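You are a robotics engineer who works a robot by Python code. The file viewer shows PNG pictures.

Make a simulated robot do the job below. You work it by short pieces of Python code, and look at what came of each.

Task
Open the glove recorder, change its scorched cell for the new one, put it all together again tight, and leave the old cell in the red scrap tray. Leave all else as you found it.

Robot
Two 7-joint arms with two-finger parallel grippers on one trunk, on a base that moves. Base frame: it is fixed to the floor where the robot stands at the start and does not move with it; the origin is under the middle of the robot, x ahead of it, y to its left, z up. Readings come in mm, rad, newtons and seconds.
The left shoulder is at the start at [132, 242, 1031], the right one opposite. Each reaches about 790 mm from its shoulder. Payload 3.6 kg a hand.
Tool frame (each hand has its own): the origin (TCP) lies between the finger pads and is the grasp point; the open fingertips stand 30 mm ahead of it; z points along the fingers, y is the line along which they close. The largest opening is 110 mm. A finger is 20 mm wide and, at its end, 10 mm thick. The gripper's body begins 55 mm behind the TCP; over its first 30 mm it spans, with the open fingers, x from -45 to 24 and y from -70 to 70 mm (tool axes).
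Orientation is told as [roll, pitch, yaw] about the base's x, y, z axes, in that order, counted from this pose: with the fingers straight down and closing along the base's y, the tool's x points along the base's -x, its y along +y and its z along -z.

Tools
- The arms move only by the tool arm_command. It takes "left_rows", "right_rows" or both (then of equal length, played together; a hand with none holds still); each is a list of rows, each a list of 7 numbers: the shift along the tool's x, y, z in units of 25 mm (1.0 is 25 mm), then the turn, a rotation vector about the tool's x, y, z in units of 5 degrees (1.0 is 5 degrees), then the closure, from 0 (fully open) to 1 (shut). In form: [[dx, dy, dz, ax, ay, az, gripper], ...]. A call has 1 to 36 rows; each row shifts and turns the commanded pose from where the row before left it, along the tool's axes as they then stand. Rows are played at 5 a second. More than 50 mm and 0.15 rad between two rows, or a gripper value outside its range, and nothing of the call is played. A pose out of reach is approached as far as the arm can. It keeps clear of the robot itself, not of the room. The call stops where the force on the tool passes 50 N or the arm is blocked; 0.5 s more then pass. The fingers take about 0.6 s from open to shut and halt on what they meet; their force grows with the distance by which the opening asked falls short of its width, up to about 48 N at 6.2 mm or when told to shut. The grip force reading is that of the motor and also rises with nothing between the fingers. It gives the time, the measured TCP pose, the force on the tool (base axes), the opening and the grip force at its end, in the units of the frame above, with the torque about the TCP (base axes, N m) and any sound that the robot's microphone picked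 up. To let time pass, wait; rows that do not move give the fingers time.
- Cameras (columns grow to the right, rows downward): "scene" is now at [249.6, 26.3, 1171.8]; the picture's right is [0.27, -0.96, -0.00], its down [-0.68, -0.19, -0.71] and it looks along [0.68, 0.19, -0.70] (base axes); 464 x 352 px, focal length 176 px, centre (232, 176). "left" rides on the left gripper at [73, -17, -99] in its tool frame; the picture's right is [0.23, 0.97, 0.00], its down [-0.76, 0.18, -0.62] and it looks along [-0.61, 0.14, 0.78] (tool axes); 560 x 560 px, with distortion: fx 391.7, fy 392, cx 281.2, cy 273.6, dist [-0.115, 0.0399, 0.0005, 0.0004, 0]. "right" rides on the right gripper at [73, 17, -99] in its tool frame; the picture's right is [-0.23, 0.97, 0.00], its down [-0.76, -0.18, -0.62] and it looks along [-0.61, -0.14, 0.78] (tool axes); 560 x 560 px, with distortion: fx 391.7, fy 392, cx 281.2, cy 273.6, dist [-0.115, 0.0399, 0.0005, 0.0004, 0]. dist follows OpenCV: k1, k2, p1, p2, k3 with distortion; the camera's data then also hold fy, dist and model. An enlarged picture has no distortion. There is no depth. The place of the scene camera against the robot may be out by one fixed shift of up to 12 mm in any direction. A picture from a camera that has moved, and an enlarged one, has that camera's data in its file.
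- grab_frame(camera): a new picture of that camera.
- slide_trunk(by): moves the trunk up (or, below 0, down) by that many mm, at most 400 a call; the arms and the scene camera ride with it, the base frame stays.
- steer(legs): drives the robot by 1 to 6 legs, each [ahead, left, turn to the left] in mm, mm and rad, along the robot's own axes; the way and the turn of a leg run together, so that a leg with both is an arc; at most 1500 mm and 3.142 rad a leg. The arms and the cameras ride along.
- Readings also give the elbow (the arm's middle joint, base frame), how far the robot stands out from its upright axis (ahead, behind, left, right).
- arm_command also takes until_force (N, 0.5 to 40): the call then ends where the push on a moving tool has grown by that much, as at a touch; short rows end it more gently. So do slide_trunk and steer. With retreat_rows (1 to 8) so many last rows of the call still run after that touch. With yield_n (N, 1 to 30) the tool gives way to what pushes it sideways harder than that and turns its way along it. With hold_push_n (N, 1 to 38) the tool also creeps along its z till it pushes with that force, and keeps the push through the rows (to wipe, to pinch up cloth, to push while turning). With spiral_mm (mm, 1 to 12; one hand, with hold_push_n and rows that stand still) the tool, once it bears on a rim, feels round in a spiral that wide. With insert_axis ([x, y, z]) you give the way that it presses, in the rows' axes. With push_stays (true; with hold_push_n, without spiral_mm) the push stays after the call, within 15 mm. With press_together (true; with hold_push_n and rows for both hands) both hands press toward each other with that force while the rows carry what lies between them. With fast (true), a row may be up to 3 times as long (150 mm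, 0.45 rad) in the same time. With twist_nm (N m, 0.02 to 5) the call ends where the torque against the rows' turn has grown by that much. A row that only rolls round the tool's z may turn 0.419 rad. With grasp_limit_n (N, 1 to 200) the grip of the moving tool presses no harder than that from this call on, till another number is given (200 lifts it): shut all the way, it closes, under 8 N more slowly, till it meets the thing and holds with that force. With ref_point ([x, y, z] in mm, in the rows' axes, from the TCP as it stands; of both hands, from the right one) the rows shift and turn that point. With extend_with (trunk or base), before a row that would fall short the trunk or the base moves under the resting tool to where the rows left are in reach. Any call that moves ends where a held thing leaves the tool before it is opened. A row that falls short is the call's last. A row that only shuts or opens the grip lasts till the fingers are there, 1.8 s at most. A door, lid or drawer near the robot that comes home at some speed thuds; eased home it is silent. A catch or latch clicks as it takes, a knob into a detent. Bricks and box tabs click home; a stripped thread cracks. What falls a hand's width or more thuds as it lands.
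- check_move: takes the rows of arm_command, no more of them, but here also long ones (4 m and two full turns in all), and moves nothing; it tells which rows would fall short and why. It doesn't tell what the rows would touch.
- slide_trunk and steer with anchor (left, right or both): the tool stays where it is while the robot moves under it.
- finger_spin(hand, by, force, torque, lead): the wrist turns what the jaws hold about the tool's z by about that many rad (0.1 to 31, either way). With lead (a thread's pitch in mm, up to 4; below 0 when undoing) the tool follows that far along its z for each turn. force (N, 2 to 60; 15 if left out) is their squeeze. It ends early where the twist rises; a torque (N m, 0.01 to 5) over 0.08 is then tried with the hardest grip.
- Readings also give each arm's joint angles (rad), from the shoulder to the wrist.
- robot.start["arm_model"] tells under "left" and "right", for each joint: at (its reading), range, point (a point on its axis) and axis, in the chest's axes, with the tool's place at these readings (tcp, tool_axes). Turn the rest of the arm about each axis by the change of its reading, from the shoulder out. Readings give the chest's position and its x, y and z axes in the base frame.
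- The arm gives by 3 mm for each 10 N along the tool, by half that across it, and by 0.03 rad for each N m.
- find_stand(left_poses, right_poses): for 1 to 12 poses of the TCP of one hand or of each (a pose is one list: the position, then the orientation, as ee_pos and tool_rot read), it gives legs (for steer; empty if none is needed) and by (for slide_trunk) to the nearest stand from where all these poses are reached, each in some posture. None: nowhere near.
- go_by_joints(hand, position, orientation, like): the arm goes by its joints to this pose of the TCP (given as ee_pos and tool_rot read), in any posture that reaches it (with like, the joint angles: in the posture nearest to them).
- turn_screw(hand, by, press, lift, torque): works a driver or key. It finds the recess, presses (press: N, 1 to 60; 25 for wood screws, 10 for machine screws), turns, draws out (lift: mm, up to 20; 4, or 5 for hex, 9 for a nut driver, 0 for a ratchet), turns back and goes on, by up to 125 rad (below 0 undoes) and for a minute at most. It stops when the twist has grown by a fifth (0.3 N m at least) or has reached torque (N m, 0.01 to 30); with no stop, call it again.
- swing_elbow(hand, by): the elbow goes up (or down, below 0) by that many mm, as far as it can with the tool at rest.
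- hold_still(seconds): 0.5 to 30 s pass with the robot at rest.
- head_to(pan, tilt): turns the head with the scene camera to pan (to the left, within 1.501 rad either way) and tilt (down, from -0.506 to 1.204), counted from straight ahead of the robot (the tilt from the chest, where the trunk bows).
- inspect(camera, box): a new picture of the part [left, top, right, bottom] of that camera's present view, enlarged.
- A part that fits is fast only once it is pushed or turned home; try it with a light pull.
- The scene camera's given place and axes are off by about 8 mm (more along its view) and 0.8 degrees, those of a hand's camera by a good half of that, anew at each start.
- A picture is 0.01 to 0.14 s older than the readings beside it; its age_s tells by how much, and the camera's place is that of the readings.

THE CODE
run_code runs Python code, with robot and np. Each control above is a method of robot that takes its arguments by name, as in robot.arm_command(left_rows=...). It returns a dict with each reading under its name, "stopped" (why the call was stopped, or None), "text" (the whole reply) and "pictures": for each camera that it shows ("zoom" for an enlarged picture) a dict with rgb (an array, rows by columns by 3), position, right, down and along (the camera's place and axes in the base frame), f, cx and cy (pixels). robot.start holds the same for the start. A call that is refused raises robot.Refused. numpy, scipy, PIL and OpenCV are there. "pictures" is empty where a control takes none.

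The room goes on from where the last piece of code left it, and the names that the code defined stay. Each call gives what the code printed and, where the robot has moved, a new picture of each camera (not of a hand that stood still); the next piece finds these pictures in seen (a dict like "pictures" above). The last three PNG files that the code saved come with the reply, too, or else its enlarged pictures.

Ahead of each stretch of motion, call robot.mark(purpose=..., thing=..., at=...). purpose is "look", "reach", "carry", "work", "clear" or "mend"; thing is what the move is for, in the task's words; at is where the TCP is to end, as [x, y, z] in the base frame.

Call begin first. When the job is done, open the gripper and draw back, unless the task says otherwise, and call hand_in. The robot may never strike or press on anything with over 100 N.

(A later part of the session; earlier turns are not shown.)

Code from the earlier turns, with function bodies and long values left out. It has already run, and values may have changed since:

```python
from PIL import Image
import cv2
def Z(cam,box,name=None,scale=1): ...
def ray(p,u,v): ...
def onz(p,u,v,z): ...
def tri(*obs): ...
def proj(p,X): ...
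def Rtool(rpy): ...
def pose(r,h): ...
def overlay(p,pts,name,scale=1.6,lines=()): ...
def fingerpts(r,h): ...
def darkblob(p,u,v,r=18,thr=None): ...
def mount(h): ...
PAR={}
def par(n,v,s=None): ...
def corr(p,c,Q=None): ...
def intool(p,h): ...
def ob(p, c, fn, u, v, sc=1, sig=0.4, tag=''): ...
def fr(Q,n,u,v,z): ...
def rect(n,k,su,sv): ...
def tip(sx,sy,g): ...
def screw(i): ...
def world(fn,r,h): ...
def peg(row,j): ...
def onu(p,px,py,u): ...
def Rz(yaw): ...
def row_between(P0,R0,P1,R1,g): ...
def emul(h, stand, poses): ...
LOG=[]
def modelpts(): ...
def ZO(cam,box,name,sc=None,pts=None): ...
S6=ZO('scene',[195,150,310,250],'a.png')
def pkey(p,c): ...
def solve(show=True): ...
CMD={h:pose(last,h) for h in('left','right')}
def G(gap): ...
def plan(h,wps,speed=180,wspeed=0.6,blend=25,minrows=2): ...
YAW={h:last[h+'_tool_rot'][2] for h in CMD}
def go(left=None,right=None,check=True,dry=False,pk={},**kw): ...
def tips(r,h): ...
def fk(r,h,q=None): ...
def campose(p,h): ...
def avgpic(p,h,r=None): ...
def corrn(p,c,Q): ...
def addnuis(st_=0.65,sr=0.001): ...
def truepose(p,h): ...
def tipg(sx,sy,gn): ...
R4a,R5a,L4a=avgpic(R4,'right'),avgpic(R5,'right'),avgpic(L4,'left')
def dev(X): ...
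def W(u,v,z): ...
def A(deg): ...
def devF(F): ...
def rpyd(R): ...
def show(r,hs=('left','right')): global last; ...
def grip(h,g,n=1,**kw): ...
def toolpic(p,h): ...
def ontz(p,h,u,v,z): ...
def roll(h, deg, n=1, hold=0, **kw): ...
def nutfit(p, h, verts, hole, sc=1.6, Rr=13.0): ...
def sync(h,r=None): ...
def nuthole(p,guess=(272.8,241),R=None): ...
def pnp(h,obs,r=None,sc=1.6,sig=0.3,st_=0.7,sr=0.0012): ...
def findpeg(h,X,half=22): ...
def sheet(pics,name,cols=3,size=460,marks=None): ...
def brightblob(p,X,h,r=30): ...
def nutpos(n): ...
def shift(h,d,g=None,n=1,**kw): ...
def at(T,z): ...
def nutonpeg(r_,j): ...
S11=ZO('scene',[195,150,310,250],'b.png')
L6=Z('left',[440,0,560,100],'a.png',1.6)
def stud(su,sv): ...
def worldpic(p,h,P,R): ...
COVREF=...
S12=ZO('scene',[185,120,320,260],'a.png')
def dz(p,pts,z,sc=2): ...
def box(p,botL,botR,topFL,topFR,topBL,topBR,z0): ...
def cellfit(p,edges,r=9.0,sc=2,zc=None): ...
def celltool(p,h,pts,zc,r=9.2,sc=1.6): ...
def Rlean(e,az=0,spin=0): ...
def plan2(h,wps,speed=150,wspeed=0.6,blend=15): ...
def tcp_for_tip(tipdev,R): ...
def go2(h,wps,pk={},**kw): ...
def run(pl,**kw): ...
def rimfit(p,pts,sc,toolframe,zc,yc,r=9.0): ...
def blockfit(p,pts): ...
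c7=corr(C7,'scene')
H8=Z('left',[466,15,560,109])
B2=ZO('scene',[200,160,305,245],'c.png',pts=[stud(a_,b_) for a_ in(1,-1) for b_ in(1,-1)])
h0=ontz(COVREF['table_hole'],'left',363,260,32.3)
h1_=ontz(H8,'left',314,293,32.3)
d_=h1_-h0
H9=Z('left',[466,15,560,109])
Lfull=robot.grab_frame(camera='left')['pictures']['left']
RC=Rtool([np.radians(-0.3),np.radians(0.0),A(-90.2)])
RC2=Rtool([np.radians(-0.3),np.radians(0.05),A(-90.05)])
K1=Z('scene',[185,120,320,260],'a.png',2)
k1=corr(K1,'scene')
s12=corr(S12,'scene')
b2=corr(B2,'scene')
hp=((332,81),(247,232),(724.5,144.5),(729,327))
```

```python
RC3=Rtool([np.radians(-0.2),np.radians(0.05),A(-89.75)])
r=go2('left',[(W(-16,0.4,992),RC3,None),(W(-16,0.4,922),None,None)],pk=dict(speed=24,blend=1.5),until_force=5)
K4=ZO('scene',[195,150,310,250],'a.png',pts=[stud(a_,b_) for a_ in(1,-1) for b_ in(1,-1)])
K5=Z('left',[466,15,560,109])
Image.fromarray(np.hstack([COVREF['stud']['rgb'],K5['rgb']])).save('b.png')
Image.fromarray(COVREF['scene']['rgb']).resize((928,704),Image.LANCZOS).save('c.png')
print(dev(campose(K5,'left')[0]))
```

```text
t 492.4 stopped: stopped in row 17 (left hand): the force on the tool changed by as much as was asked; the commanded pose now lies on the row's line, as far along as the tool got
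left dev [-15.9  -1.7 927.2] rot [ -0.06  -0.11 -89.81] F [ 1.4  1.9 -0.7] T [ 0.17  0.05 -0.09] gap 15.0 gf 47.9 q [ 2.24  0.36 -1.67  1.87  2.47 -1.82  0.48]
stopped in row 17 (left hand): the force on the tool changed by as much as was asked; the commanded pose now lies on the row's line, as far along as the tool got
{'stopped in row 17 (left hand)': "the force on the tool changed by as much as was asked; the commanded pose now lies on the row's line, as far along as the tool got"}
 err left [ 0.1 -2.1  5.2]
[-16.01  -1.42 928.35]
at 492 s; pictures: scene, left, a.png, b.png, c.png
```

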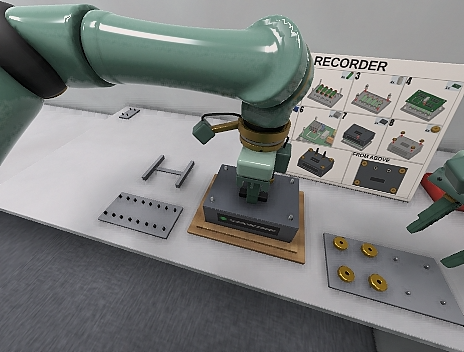

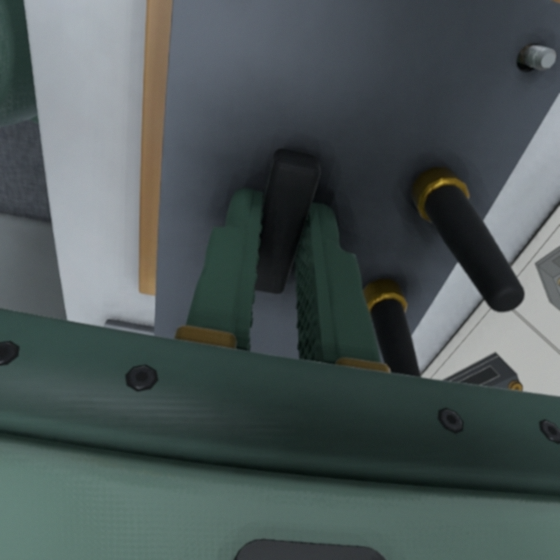

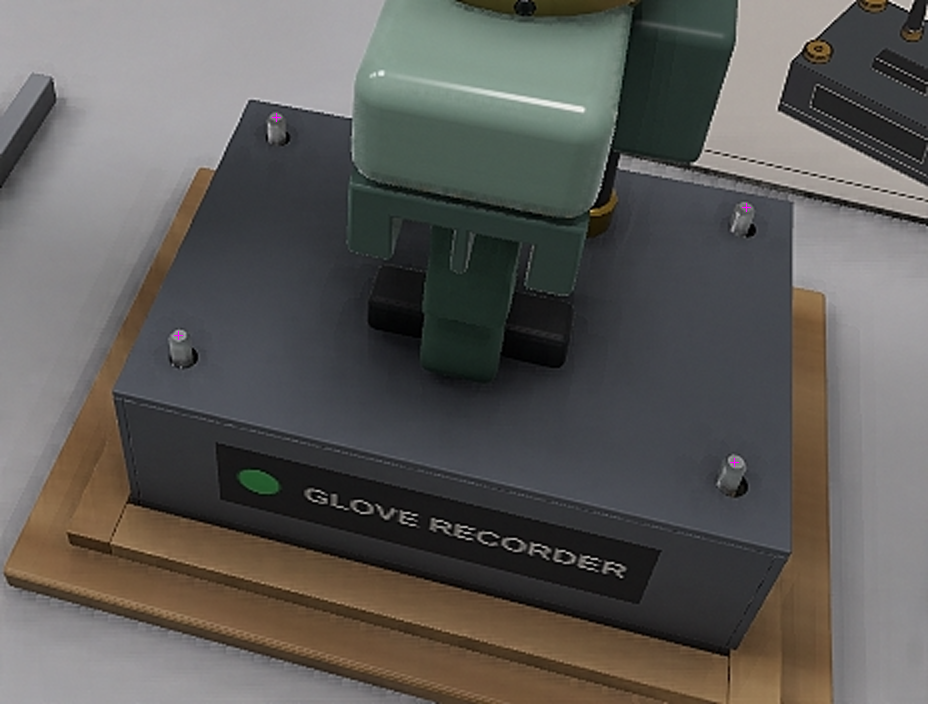

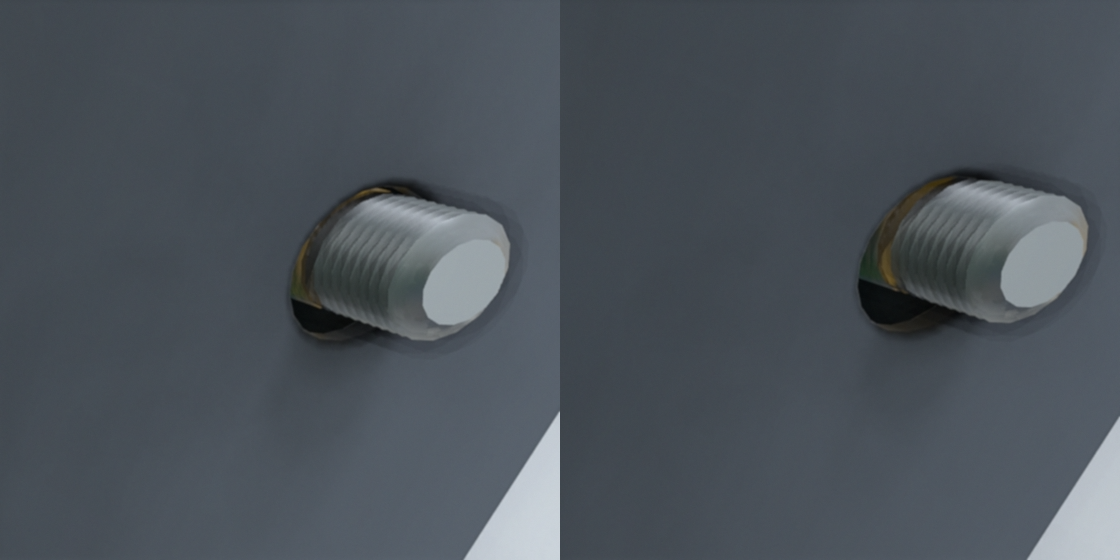

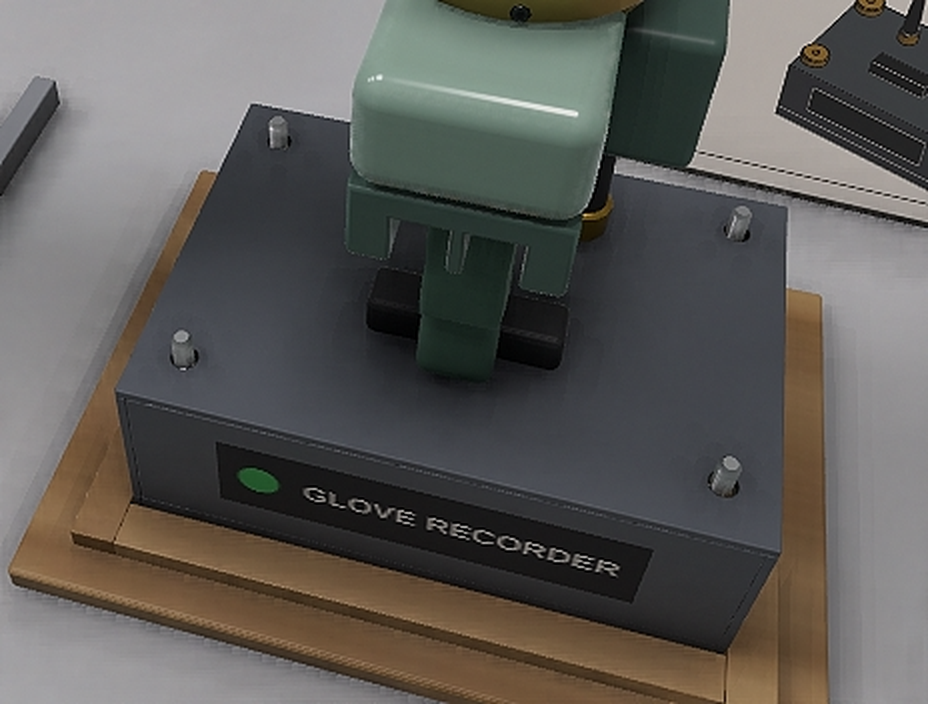

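```python
CMD['left']=(W(-16,-0.8,927.5),CMD['left'][1]);YAW['left']=A(-89.75)
robot.mark(purpose='clear',thing='cover of the glove recorder',at=list(W(-10,300,1010)))
r=grip('left',G(32))
pg=dev(peg(-1,1)(PAR))
CMD['right']=(W(-59.9,-260.4,960.6),Rz(A(-60)));YAW['right']=A(-60)
robot.mark(purpose='reach',thing='first nut on the peg plate',at=list(W(pg[0],pg[1],861.5)))
r=go(left=[(W(-16,-0.8,1000),None,None),(W(-40,310,1010),None,None)],right=[(W(pg[0],pg[1],915),None,G(36)),(W(pg[0],pg[1],861.7),None,None)],pk=dict(blend=15,speed=150))
N6=Z('right',[215,175,335,295],'a.png',1.6)
K6=ZO('scene',[195,150,310,250],'b.png',pts=[stud(a_,b_) for a_ in(1,-1) for b_ in(1,-1)])
print(dev(campose(N6,'right')[0]),rpyd(campose(N6,'right')[1]))
```

```text
t 492.9 stopped: None
left dev [-15.8  -0.7 928.5] rot [ -0.06  -0.11 -89.81] F [ 0.2  0.3 -0.5] T [-0.02 -0.01 -0.05] gap 32.3 gf 0.1 q [ 2.24  0.36 -1.67  1.86  2.47 -1.82  0.48]
left_mean force: [0.48, 0.21, -0.38] | right_mean force: [-0.28, -0.17, -0.18]
{'left_mean force': [0.48, 0.21, -0.38], 'right_mean force': [-0.28, -0.17, -0.18]}
t 496.3 stopped: None
left dev [ -40.8  311.  1010.9] rot [ -0.06  -0.11 -89.81] F [0.5 0.4 0.9] T [ 0.02  0.03 -0.02] gap 32.3 gf 0.0 q [ 2.6   1.23 -1.8   1.99  2.87 -2.38  0.12]
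right dev [ -91.7 -235.1  862.4] rot [ -0.06   0.   -60.07] F [-0.   0.4 -0.2] T [-0.02  0.03  0.  ] gap 36.0 gf 0.1 q [ 2.37  0.89 -1.97  2.41 -1.87  1.6  -1.13]
 err left [-0.8  1.   0.9]
 err right [ 1.2 -0.6  0.7]
[ -92.33 -234.98  860.66] [ -0.09  -0.18 -60.1 ]
at 496 s; pictures: scene, right, left, a.png, b.png
```

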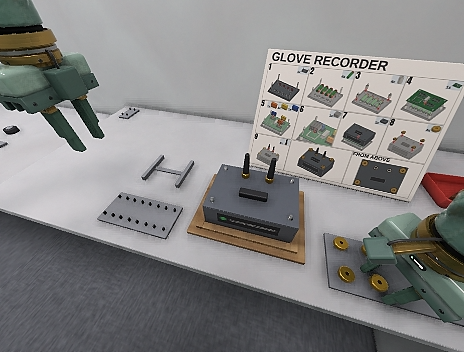

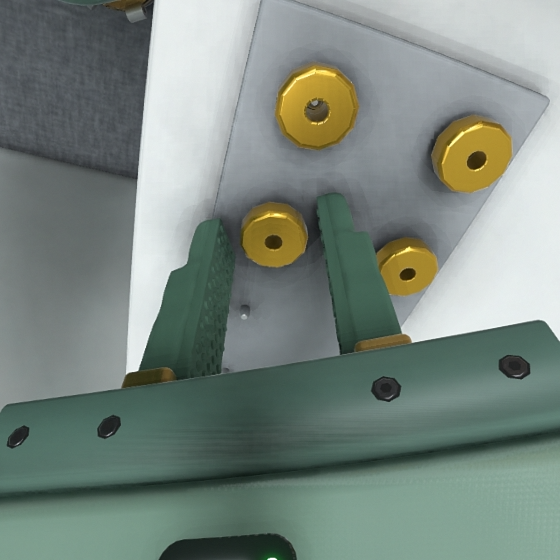

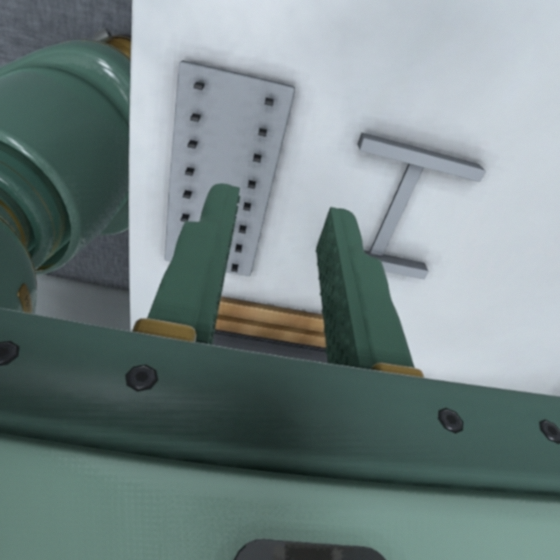

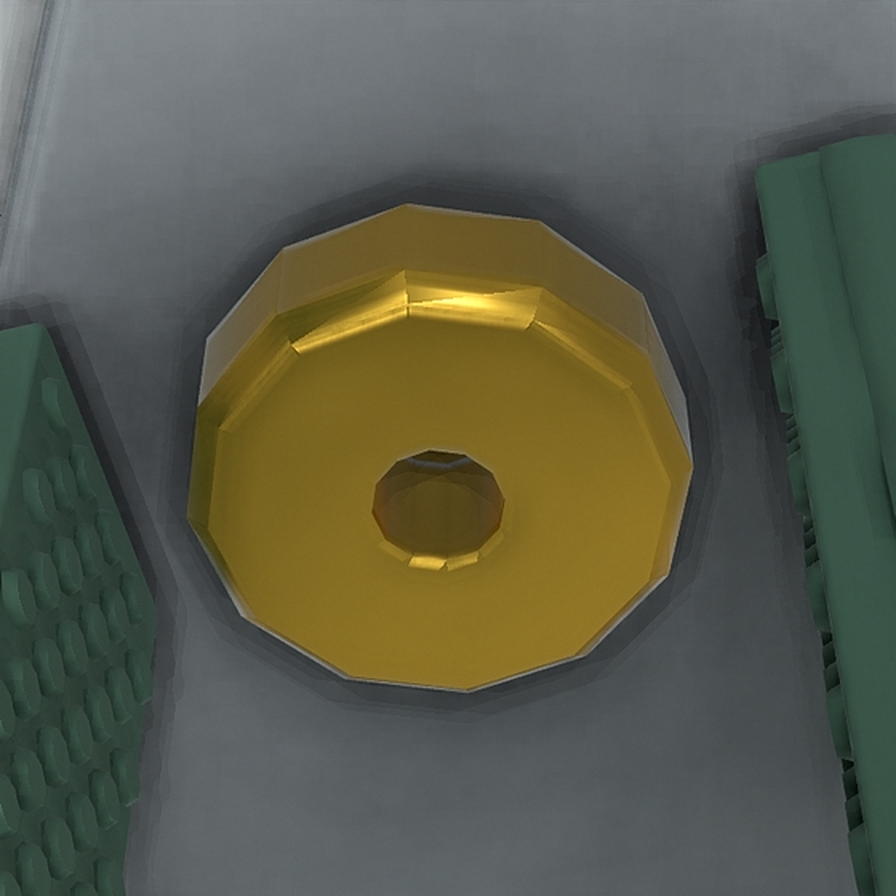

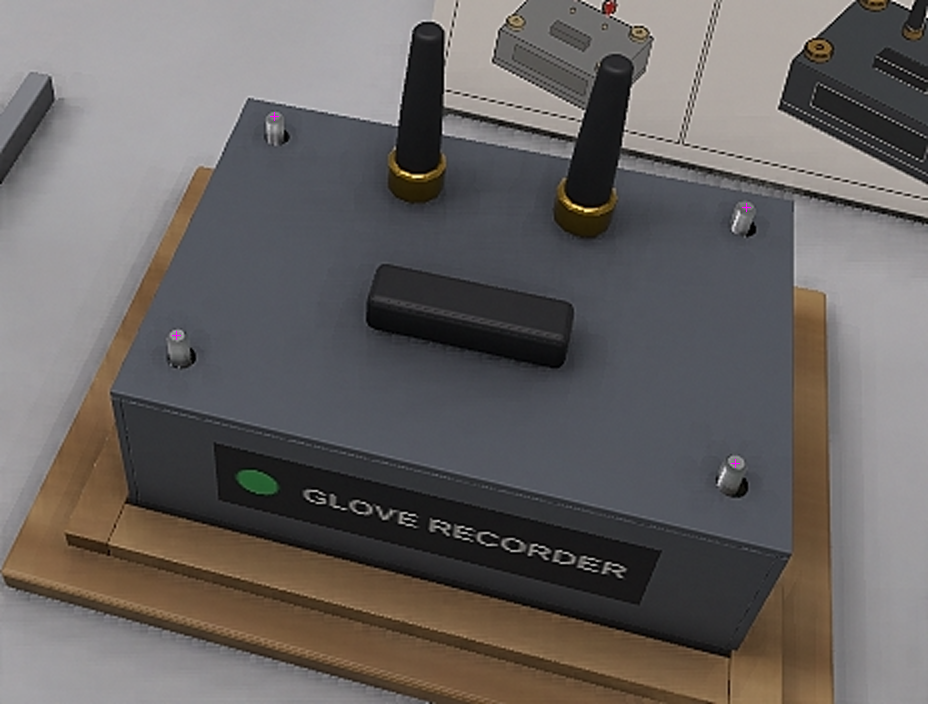

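```python
def carry_to_stud(name,su,sv,via,label,yaw=-60):
    r=grip('right',1.0,2,grasp_limit_n=25)
    n=dev(stud(su,sv));c=dev(CMD['right'][0])
    robot.mark(purpose='carry',thing=label,at=list(W(n[0],n[1],933)))
    r=go(right=[(W(c[0],c[1],905),None,None)]+via+[(W(n[0],n[1],958),A(yaw),None)],pk=dict(blend=15,speed=160))
    p=Z('right',[215,135,335,295],'a.png',1.6)
    print(dev(campose(p,'right')[0]),rpyd(campose(p,'right')[1]))
    return p,n
N10,n=carry_to_stud('FR',-1,-1,[(W(-70,-150,975),None,None),(W(-46,-74,980),None,None)],'nut to the front right stud')
R16=ZO('right',[200,0,560,300],'b.png',pts=[stud(a_,b_) for a_ in(1,-1) for b_ in(1,-1)])
K7=ZO('scene',[260,180,338,240],'c.png',pts=[stud(a_,b_) for a_ in(1,-1) for b_ in(1,-1)])
```

```text
t 497.4 stopped: None
right dev [ -93.  -234.2  862.2] rot [ -0.17   0.   -60.07] F [ 1.2 -0.1  1.8] T [ 0.02 -0.01  0.02] gap 23.1 gf 23.4 q [ 2.36  0.89 -1.97  2.41 -1.87  1.6  -1.13]
left_mean force: [0.19, 0.26, -0.01] | right_mean force: [0.23, 0.02, 0.6]
{'left_mean force': [0.19, 0.26, -0.01], 'right_mean force': [0.23, 0.02, 0.6]}
t 500.0 stopped: None
right dev [-45.9 -73.8 957.9] rot [ -0.17   0.   -60.07] F [0.2 0.8 0.4] T [-0.01 -0.04  0.04] gap 23.1 gf 22.9 q [ 2.44  0.33 -1.75  1.91 -1.6   1.71 -1.11]
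 err right [ 0.1  0.1 -0.1]
[-45.72 -73.52 956.78] [ -0.1   -0.04 -60.04]
at 500 s; pictures: scene, right, a.png, b.png, c.png
```

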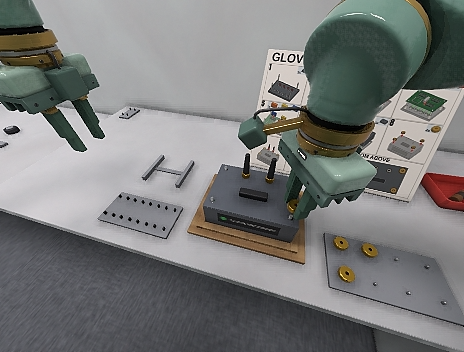

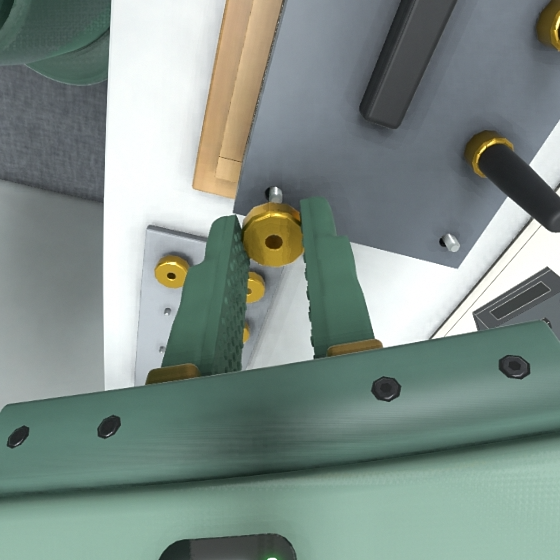

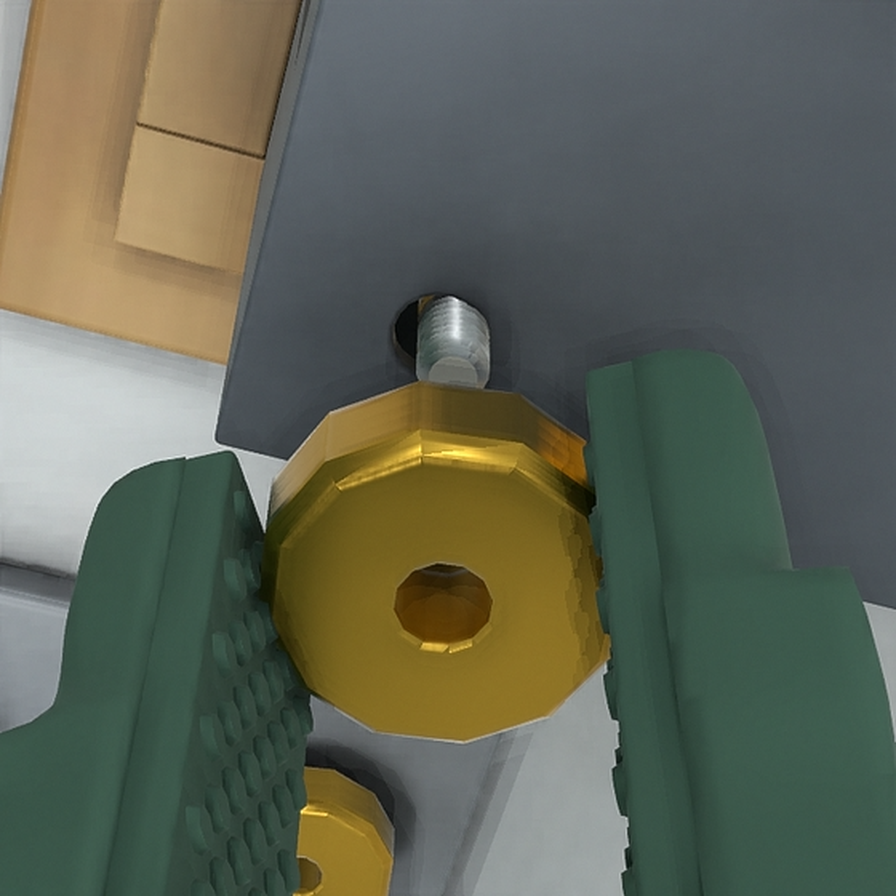

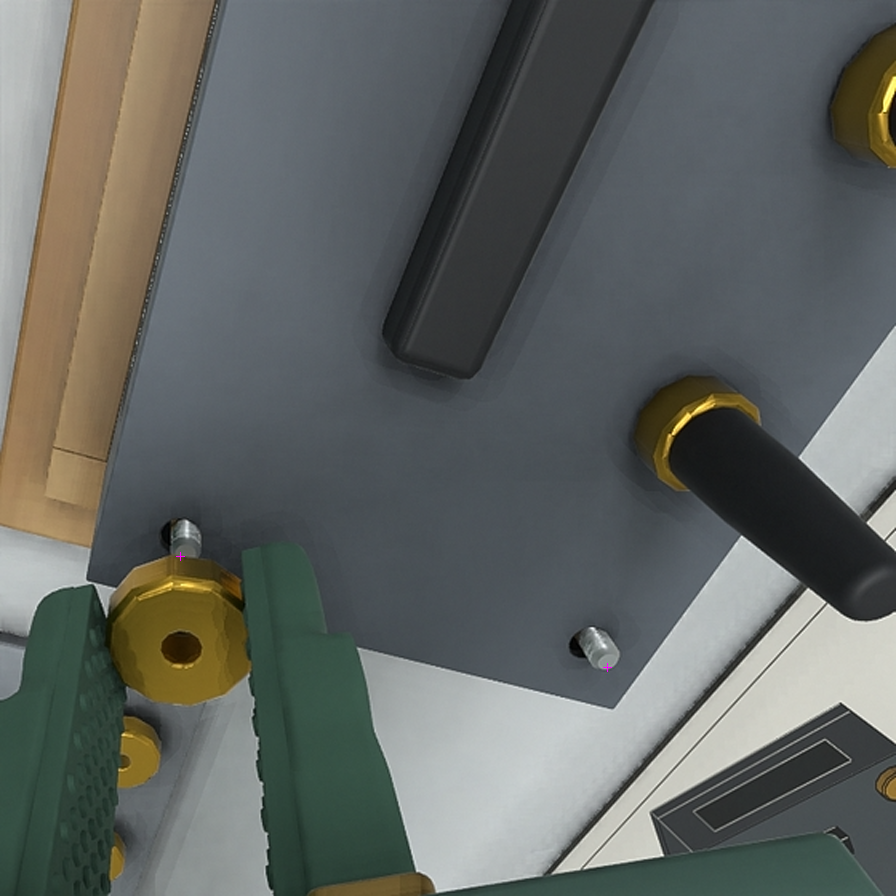

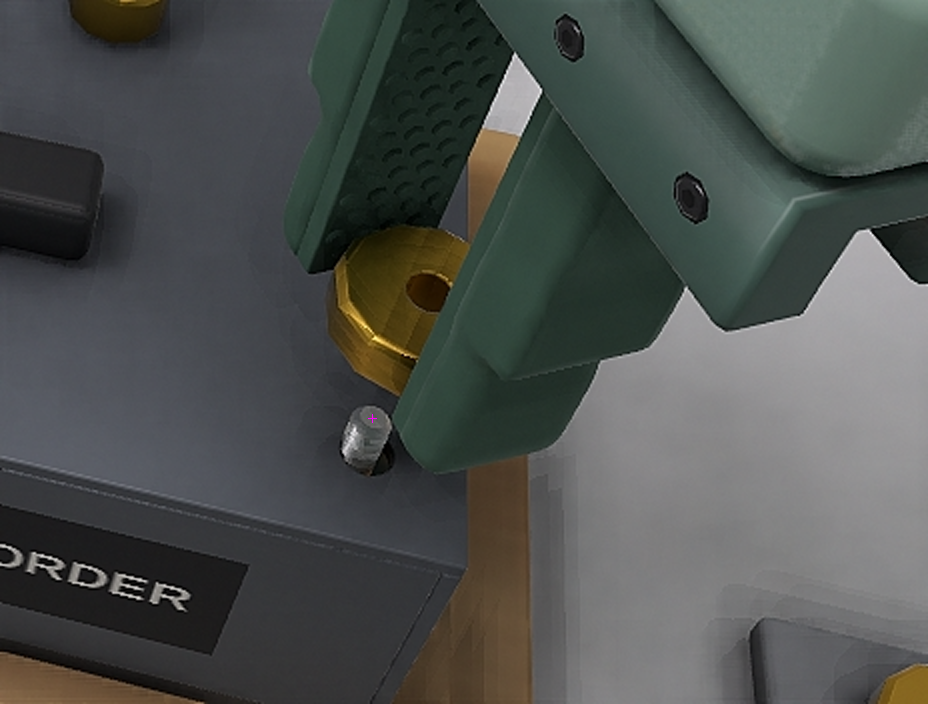

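```python
print('nut',ontz(N10,'right',444/1.6,604/1.6,20.8),'stud',[ontz(N10,'right',453/1.6,376/1.6,z) for z in(51.4,52.4,53.4)])
Rc=CMD['right'][1]
P,R=pnp('right',[(N10,stud(-1,-1),453,376),(R16,stud(1,-1),606,661)],sig=0.3)
s_=R.T@(stud(-1,-1)-P);print('stud in tool',s_)
nh=ontz(N10,'right',444/1.6,604/1.6,20.8)
CMD['right']=(P,Rc);T=stud(-1,-1)-(R@np.array([nh[0],nh[1],0]))*[1,1,0]
r=go(right=[(at(T,944),None,None),(at(T,929),None,None)],pk=dict(speed=16,blend=1.5),until_force=4)
N11=Z('right',[215,175,335,295],'a.png',1.6)
print(dev(campose(N11,'right')[0]))
```

```text
nut [-0.2   0.14 20.8 ] stud [array([ 0.49,  0.88, 51.4 ]), array([-0.03,  0.75, 52.4 ]), array([-0.55,  0.62, 53.4 ])]
pnp [-46.71 -73.38 959.1 ] [ -0.1   -0.04 -60.08] cmd [-46.02 -73.89 958.  ] res [-1.  -0.9  0.8  1.2]
stud in tool [-0.75  0.43 54.1 ]
t 502.6 stopped: stopped in row 10 (right hand): the force on the tool changed by as much as was asked; the commanded pose now lies on the row's line, as far along as the tool got
right dev [-46.7 -73.4 933.1] rot [ -0.17   0.   -60.07] F [ 0.1  1.2 -1.4] T [-0.01  0.    0.  ] gap 23.1 gf 23.0 q [ 2.39  0.33 -1.77  1.94 -1.64  1.66 -1.07]
stopped in row 10 (right hand): the force on the tool changed by as much as was asked; the commanded pose now lies on the row's line, as far along as the tool got
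{'stopped in row 10 (right hand)': "the force on the tool changed by as much as was asked; the commanded pose now lies on the row's line, as far along as the tool got"}
 err right [-0.4  0.3  4.1]
[-46.33 -75.75 933.97]
at 503 s; pictures: scene, right, a.png
```

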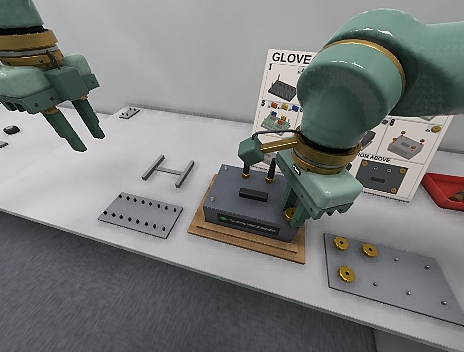

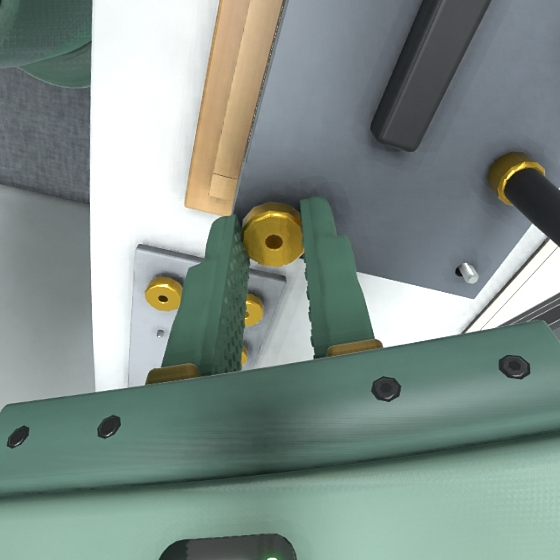

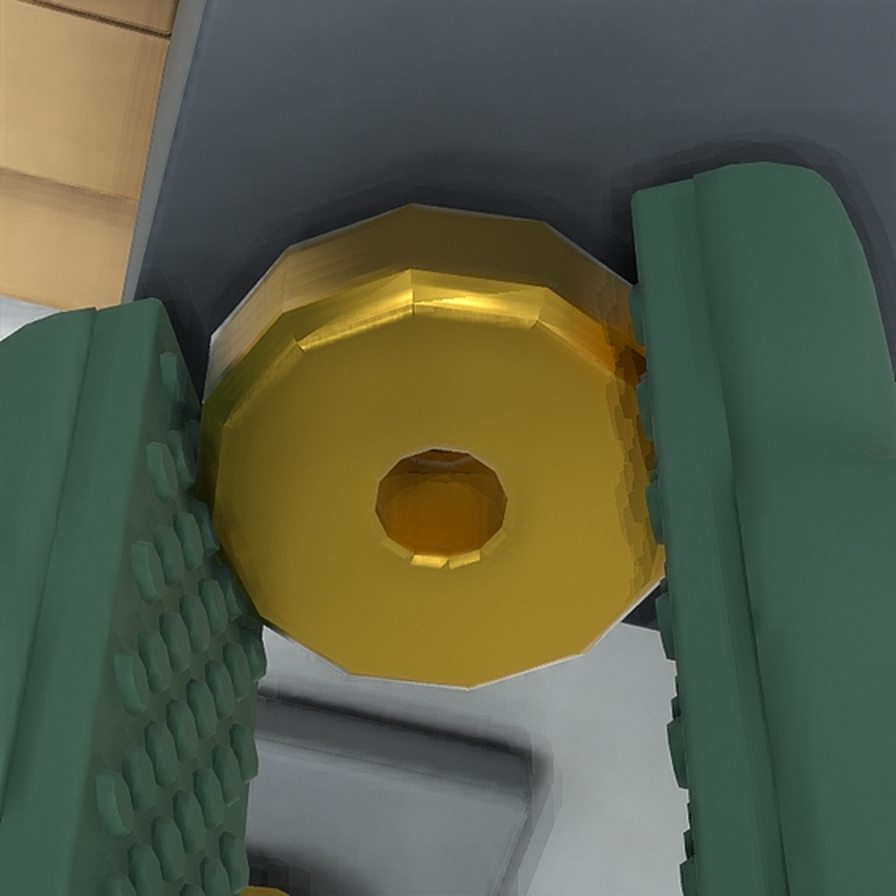

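```python
robot.mark(purpose='work',thing='front right nut of the glove recorder',at=list(W(n[0],n[1],930)))
r=shift('right',[0,0,0.9])
r=robot.finger_spin(hand='right',by=25,force=20,torque=0.16,lead=1.0);show(r,['right'])
N12=Z('right',[215,175,335,295],'a.png',1.6)
K8=ZO('scene',[260,180,338,240],'b.png')
```

```text
t 502.9 stopped: None
right dev [-46.7 -73.4 933.1] rot [ -0.06   0.   -60.07] F [ 1.1 -0.1  1.4] T [-0.01 -0.03  0.01] gap 23.1 gf 22.9 q [ 2.39  0.33 -1.77  1.94 -1.64  1.66 -1.07]
t 546.9 stopped: the twist at the wrist rose to the torque asked for
right dev [-45.8 -74.  932.3] rot [   0.17    0.11 -175.41] F [ 0.3 -0.1 -0.3] T [ 0.01  0.02 -0.02] gap 37.7 gf 0.1 q [ 2.27  0.34 -1.65  1.95 -1.79  1.8   0.93]
left_mean force: [-0.07, 0.02, 0.31] | right_mean force: [-0.05, -0.22, 0.03] | fingers rolled: 12.043 | strokes: 6 | stopped: the twist at the wrist rose to the torque asked for
{'left_mean force': [-0.07, 0.02, 0.31], 'right_mean force': [-0.05, -0.22, 0.03], 'fingers rolled': 12.043, 'strokes': 6}
at 547 s; pictures: scene, right, a.png, b.png
```

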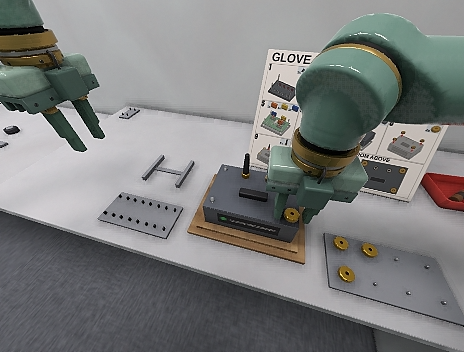

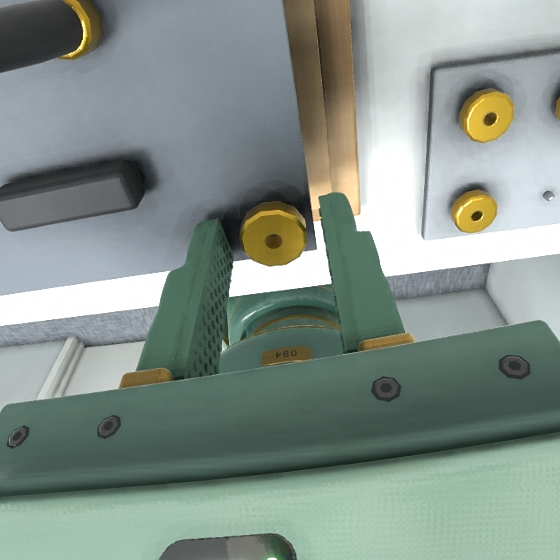

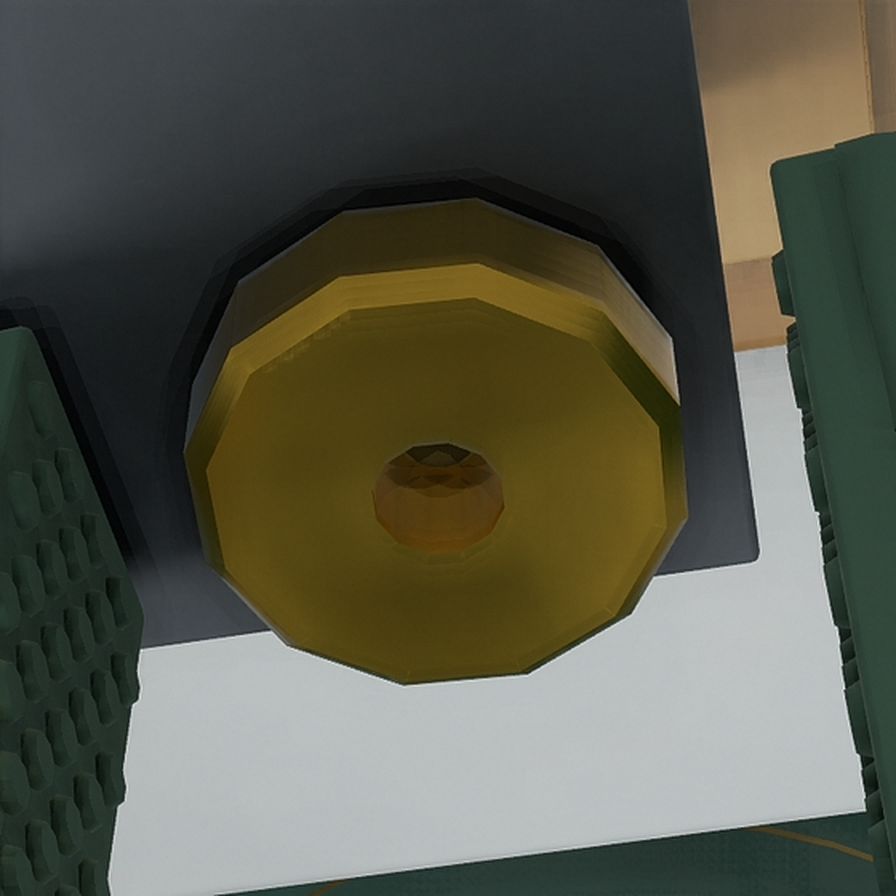

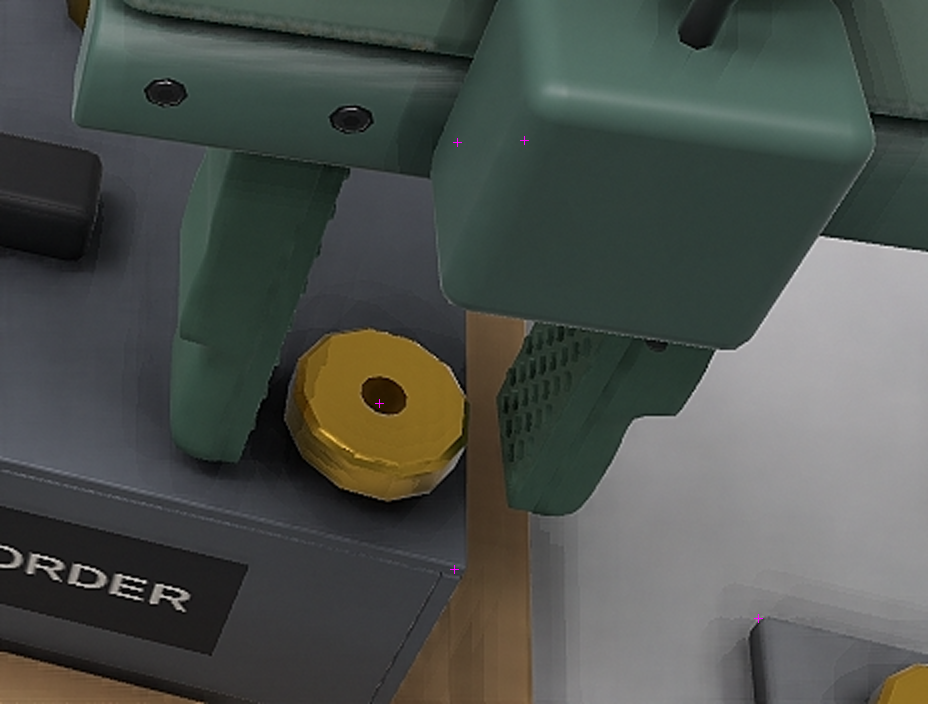

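```python
sync('right')
nutfit(N12,'right',[(340,276),(478,263),(229,345),(603,308),(404,685),(529,674),(291,647),(631,613)],(438,499))
r=grip('right',1.0,3,grasp_limit_n=25)
r=roll('right',3,1,hold=2)
r=roll('right',10,2,hold=2,twist_nm=0.15)
N13=Z('right',[215,175,335,295],'a.png',1.6)
```

```text
sync right [-45.72 -74.31 931.28] [   0.25    0.04 -175.42]
centre in tool [-0.42 -0.13 21.65] radii [13.3  13.33 13.35 13.42 12.6  12.66 12.65 12.7 ] angles [23.39 22.53 24.03 20.99 22.58 21.65 22.33 21.12]
t 548.2 stopped: None
right dev [-46.2 -73.9 931.9] rot [   0.29   -0.06 -175.35] F [-1.8 -1.2 -0.7] T [ 0.09  0.05 -0.03] gap 23.3 gf 21.7 q [ 2.27  0.34 -1.65  1.95 -1.79  1.8   0.93]
left_mean force: [-0.05, 0.2, -0.04] | right_mean force: [-1.48, -0.22, -0.01]
{'left_mean force': [-0.05, 0.2, -0.04], 'right_mean force': [-1.48, -0.22, -0.01]}
t 548.9 stopped: None
right dev [-46.2 -73.6 932. ] rot [   0.06    0.34 -177.65] F [-1.   0.9  0.5] T [-0.02  0.02  0.23] gap 23.4 gf 21.9 q [ 2.27  0.35 -1.65  1.95 -1.8   1.8   0.97]
left_mean force: [-0.17, 0.2, -0.05] | right_mean force: [-0.59, 0.04, 0.29]
{'left_mean force': [-0.17, 0.2, -0.05], 'right_mean force': [-0.59, 0.04, 0.29]}
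t 550.0 stopped: stopped in row 3 (right hand): the torque grew by the amount asked; the commanded pose is now the measured one
right dev [-46.3 -73.7 931.9] rot [   0.      0.23 -186.58] F [1.2 0.3 1.1] T [-0.01 -0.02 -0.1 ] gap 23.4 gf 22.1 q [ 2.26  0.35 -1.64  1.95 -1.8   1.82  1.12]
stopped in row 3 (right hand): the torque grew by the amount asked; the commanded pose is now the measured one
{'stopped in row 3 (right hand)': 'the torque grew by the amount asked; the commanded pose is now the measured one'}
at 550 s; pictures: scene, right, a.png
```

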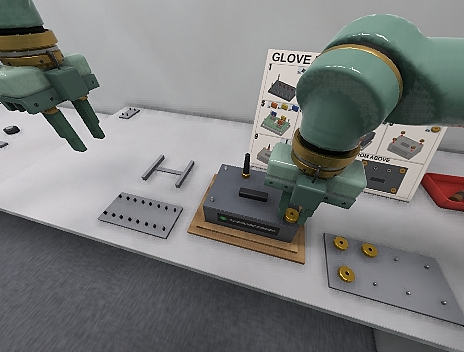

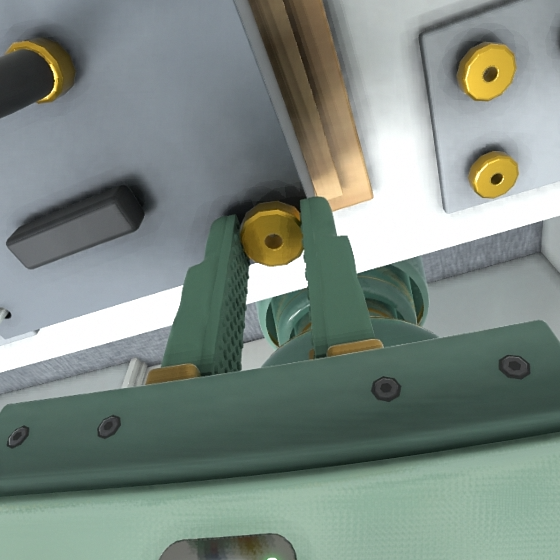

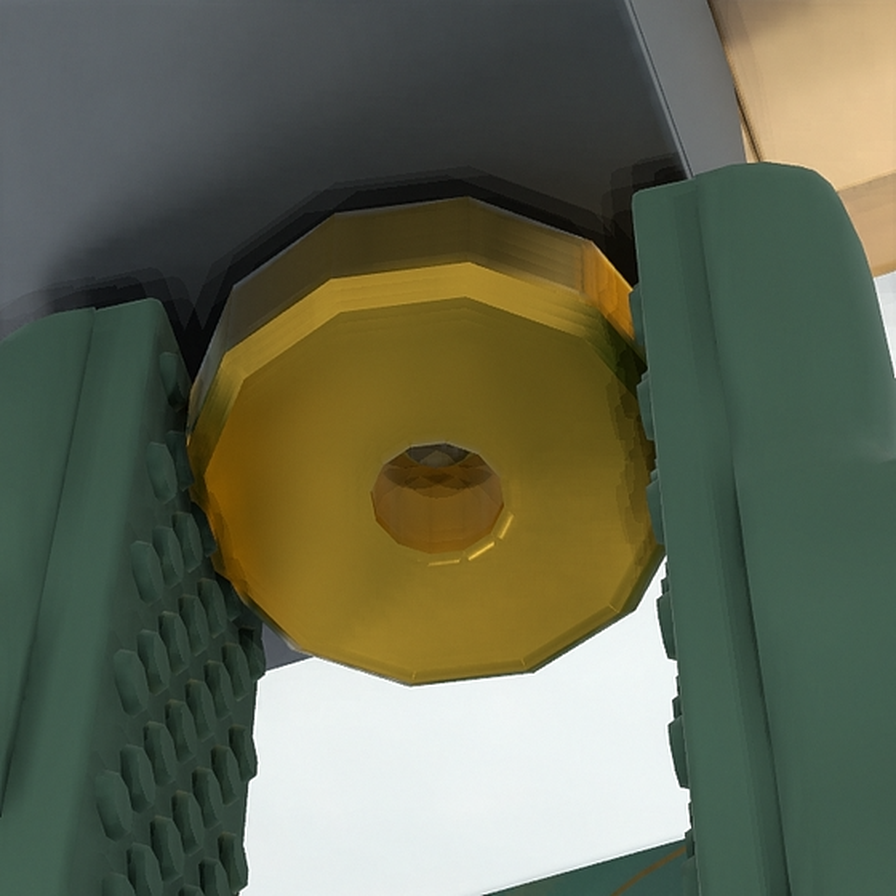

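```python
r12=[l for l in LOG if l.get('t')==546.9][0]
q=corr(avgpic(N12,'right',r12),'right');k8=corr(K8,'scene')
X1,e1=tri((q,438/1.6,499/1.6),(k8,384/2,396/2));X2,e2=tri((q,759/1.6,560/1.6),(k8,464/2,567/2))
print(dev(X1),e1,dev(X2),e2,X1[2]-X2[2])
q=corrn(R4a,'right',PAR);s6=corrn(S6,'scene',PAR)
X1,e1=tri((q,422/1.6,239/1.6),(s6,737/2,453/2));X2,e2=tri((q,313/1.6,322/1.6),(s6,781/2,551/2))
print('start',dev(X1),e1,dev(X2),e2,X1[2]-X2[2])
K9=Z('scene',[268,196,316,232],'a.png',2)
N14=Z('right',[243,205,303,265],'b.png',1.6)
K10=Z('scene',[195,150,310,250],'c.png',2)
```

```text
[-45.49 -74.36 910.5 ] [0.0, 0.0] [-61.97 -90.   896.3 ] [0.2, 0.2] 14.200000000000045
start [-45.92 -73.88 909.4 ] [0.1, 0.1] [-61.83 -88.61 895.2 ] [0.0, 0.0] 14.199999999999932
at 550 s; pictures: a.png, b.png, c.png
```

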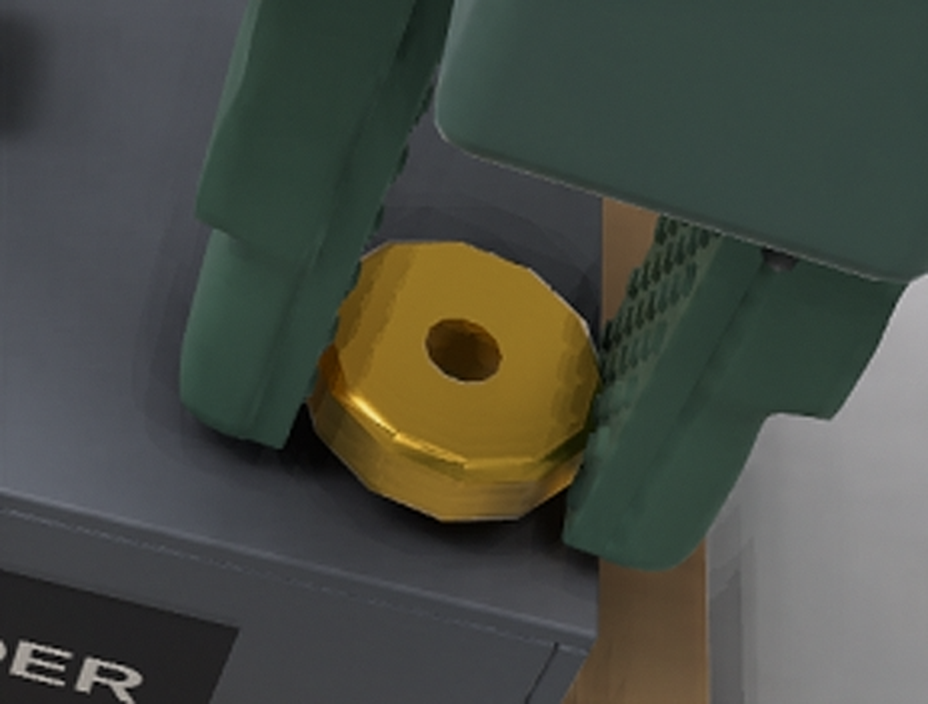

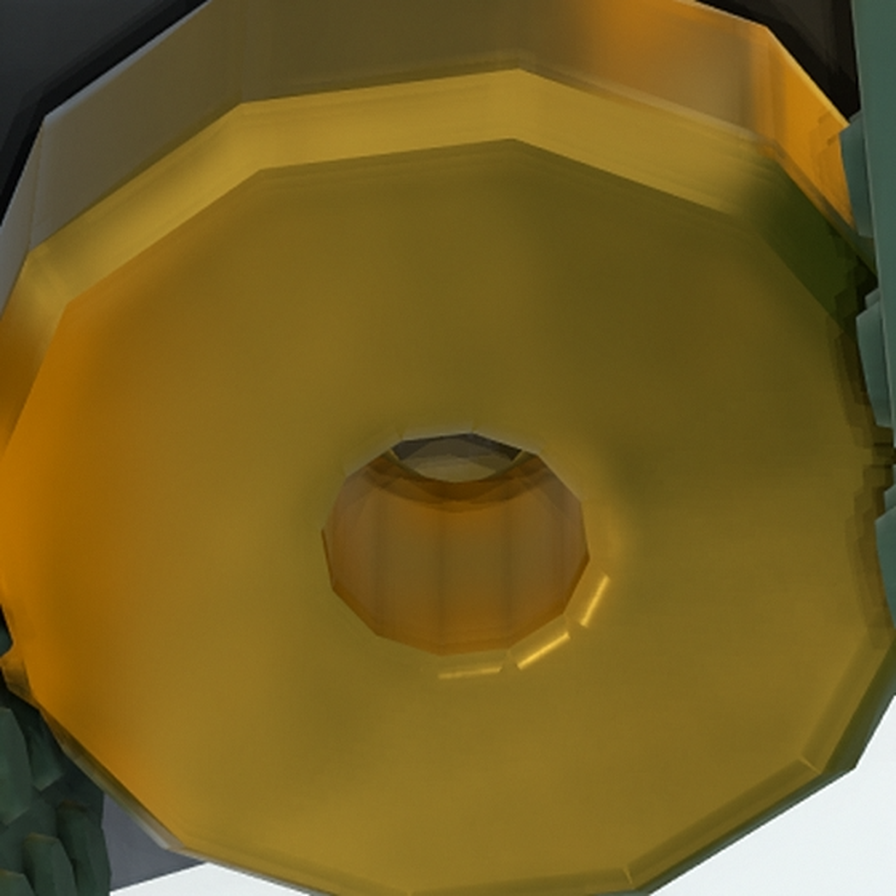

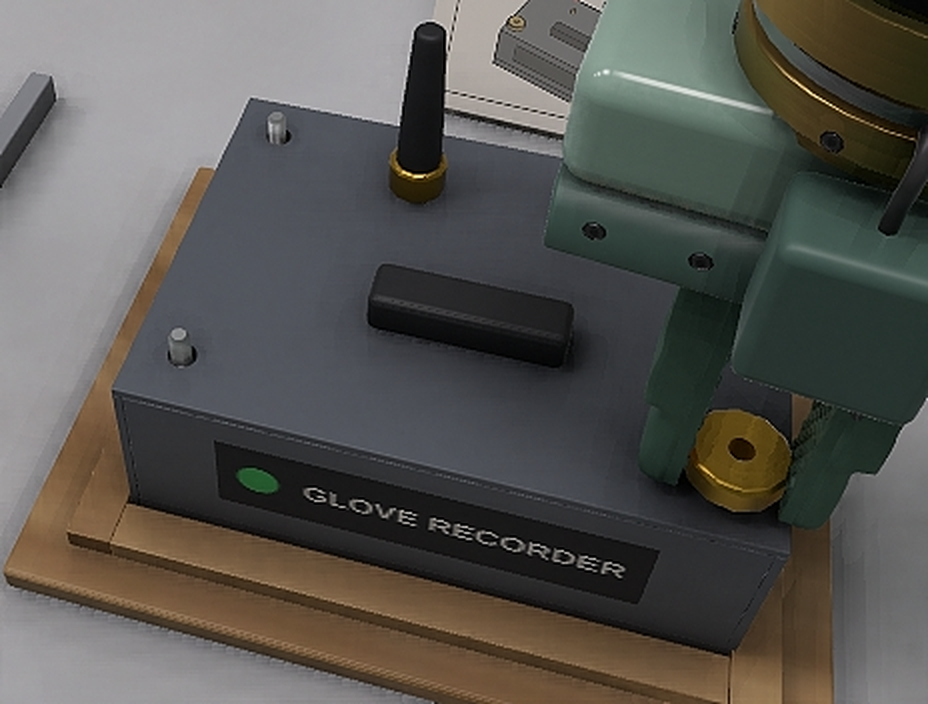

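```python
r10=[l for l in LOG if l.get('t')==500.0][0]
q=corr(avgpic(N10,'right',r10),'right');q2=corr(avgpic(R16,'right',r10),'right');k7=corr(K7,'scene');k6=corr(K6,'scene')
for nm,o1,o2 in(('FR tip',(q,453/1.6,376/1.6),(k7,371/2,418/2)),('FR corner',(q,215/1.6,442/1.6),(k7,465/2,567/2)),('FR hole',(q,440/1.6,333/1.6),(k7,368/2,453/2)),
                ('BR tip',(q2,606/1.6,661/1.6),(k6,746/2,207/2)),('BR corner',(q2,612/1.6,709/1.6),(k6,794/2,200/2))):
    X,e=tri(o1,o2);print('now',nm,dev(X),e)
r6=[l for l in LOG if l.get('t')==398.3][0]
q=corr(avgpic(L6,'left',r6),'left');s11=corr(S11,'scene')
for nm,o1,o2 in(('BL tip',(q,433/1.6,418/1.6),(s11,277/2,119/2)),('BL corner',(q,779/1.6,169/1.6),(s11,251/2,101/2))):
    X,e=tri(o1,o2);print('before',nm,dev(X),e)
# sub-pixel registration before/after
def gray(p): return cv2.GaussianBlur(cv2.cvtColor(p['rgb'],cv2.COLOR_RGB2GRAY).astype(np.float32),(0,0),0.8)
def track(p0,p1,pts,win=21):
    g0,g1=gray(p0),gray(p1);g1=g1*g0.mean()/g1.mean()
    a_=np.array(pts,np.float32).reshape(-1,1,2)/2
    b_,s_,_=cv2.calcOpticalFlowPyrLK(np.clip(g0,0,255).astype(np.uint8),np.clip(g1,0,255).astype(np.uint8),a_,None,winSize=(win,win),maxLevel=2,criteria=(3,50,0.001))
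    return (b_-a_).reshape(-1,2)*2
print([ (p['f'],p['cx'],p['cy'],p['position'].round(1).tolist()) for p in(S11,K6,K10)])
pts={'jigFL':(10,572),'frmFL':(74,540),'jigBR':(822,297),'jigBL':(205,173),'joint':(116,550),'H':(50,85),'sheet':(815,55),'dot':(258,480),'G':(318,495),'R':(610,568),'lblTR':(652,550),'lblBR':(637,600),'lblTL':(218,443),'covFL':(115,393),'covFR':(782,552),'covBL':(251,101),'covBR':(790,205),'ant':(583,222),'hdlR':(562,360),'hdlL':(370,325),'stFL':(180,337),'stFR':(732,465),'stBL':(277,121),'stBR':(744,212)}
for k_,d_ in zip(pts,track(S11,K6,list(pts.values()),15)): print(k_,d_.round(1),end='; ')
Image.fromarray(np.vstack([np.array(Image.fromarray(p['rgb'][250:352,290:430]).resize((980,714),Image.BICUBIC)) for p in(S11,K6)])).save('a.png')
```

```text
now FR tip [-45.05 -74.13 903.6 ] [0.0, 0.0]
now FR corner [-61.75 -89.94 895.7 ] [0.1, 0.1]
now FR hole [-45.76 -75.33 895.1 ] [0.4, 0.4]
now BR tip [ 46.21 -73.82 904.1 ] [0.3, 0.3]
now BR corner [ 61.17 -89.57 896.2 ] [0.7, 0.7]
before BL tip [ 44.43  72.88 907.  ] [0.5, 0.5]
before BL corner [ 59.59  86.73 898.5 ] [0.5, 0.5]
[(620.6, 159.8, 91.5, [392.9, -44.7, 1170.0]), (620.6, 159.8, 91.5, [395.3, -44.4, 1166.9]), (620.6, 159.8, 91.5, [394.4, -44.2, 1167.1])]
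jigFL [-85.6  -2.7]; frmFL [-6.6 -0.2]; jigBR [ 3.4 -6.5]; jigBL [-2.4 -3.9]; joint [-3.4  0.6]; H [-3.6 -5.3]; sheet [ 2.1 -4.4]; dot [-1.4  1.8]; G [-0.2  1.9]; R [4.8 1.6]; lblTR [7.1 0.6]; lblBR [6.5 2. ]; lblTL [-3.2  0.3]; covFL [-4.4  0.4]; covFR [9.4 0.6]; covBL [-4.1 -4.2]; covBR [ 5. -2.]; ant [ 0.9 -4.2]; hdlR [ 2.6 -1.4]; hdlL [ 1.2 -2.7]; stFL [-3.3 -0.5]; stFR [ 3.8 -1.6]; stBL [-2.2 -3.4]; stBR [ 2.1 -4.3];
at 550 s; pictures: a.png
```

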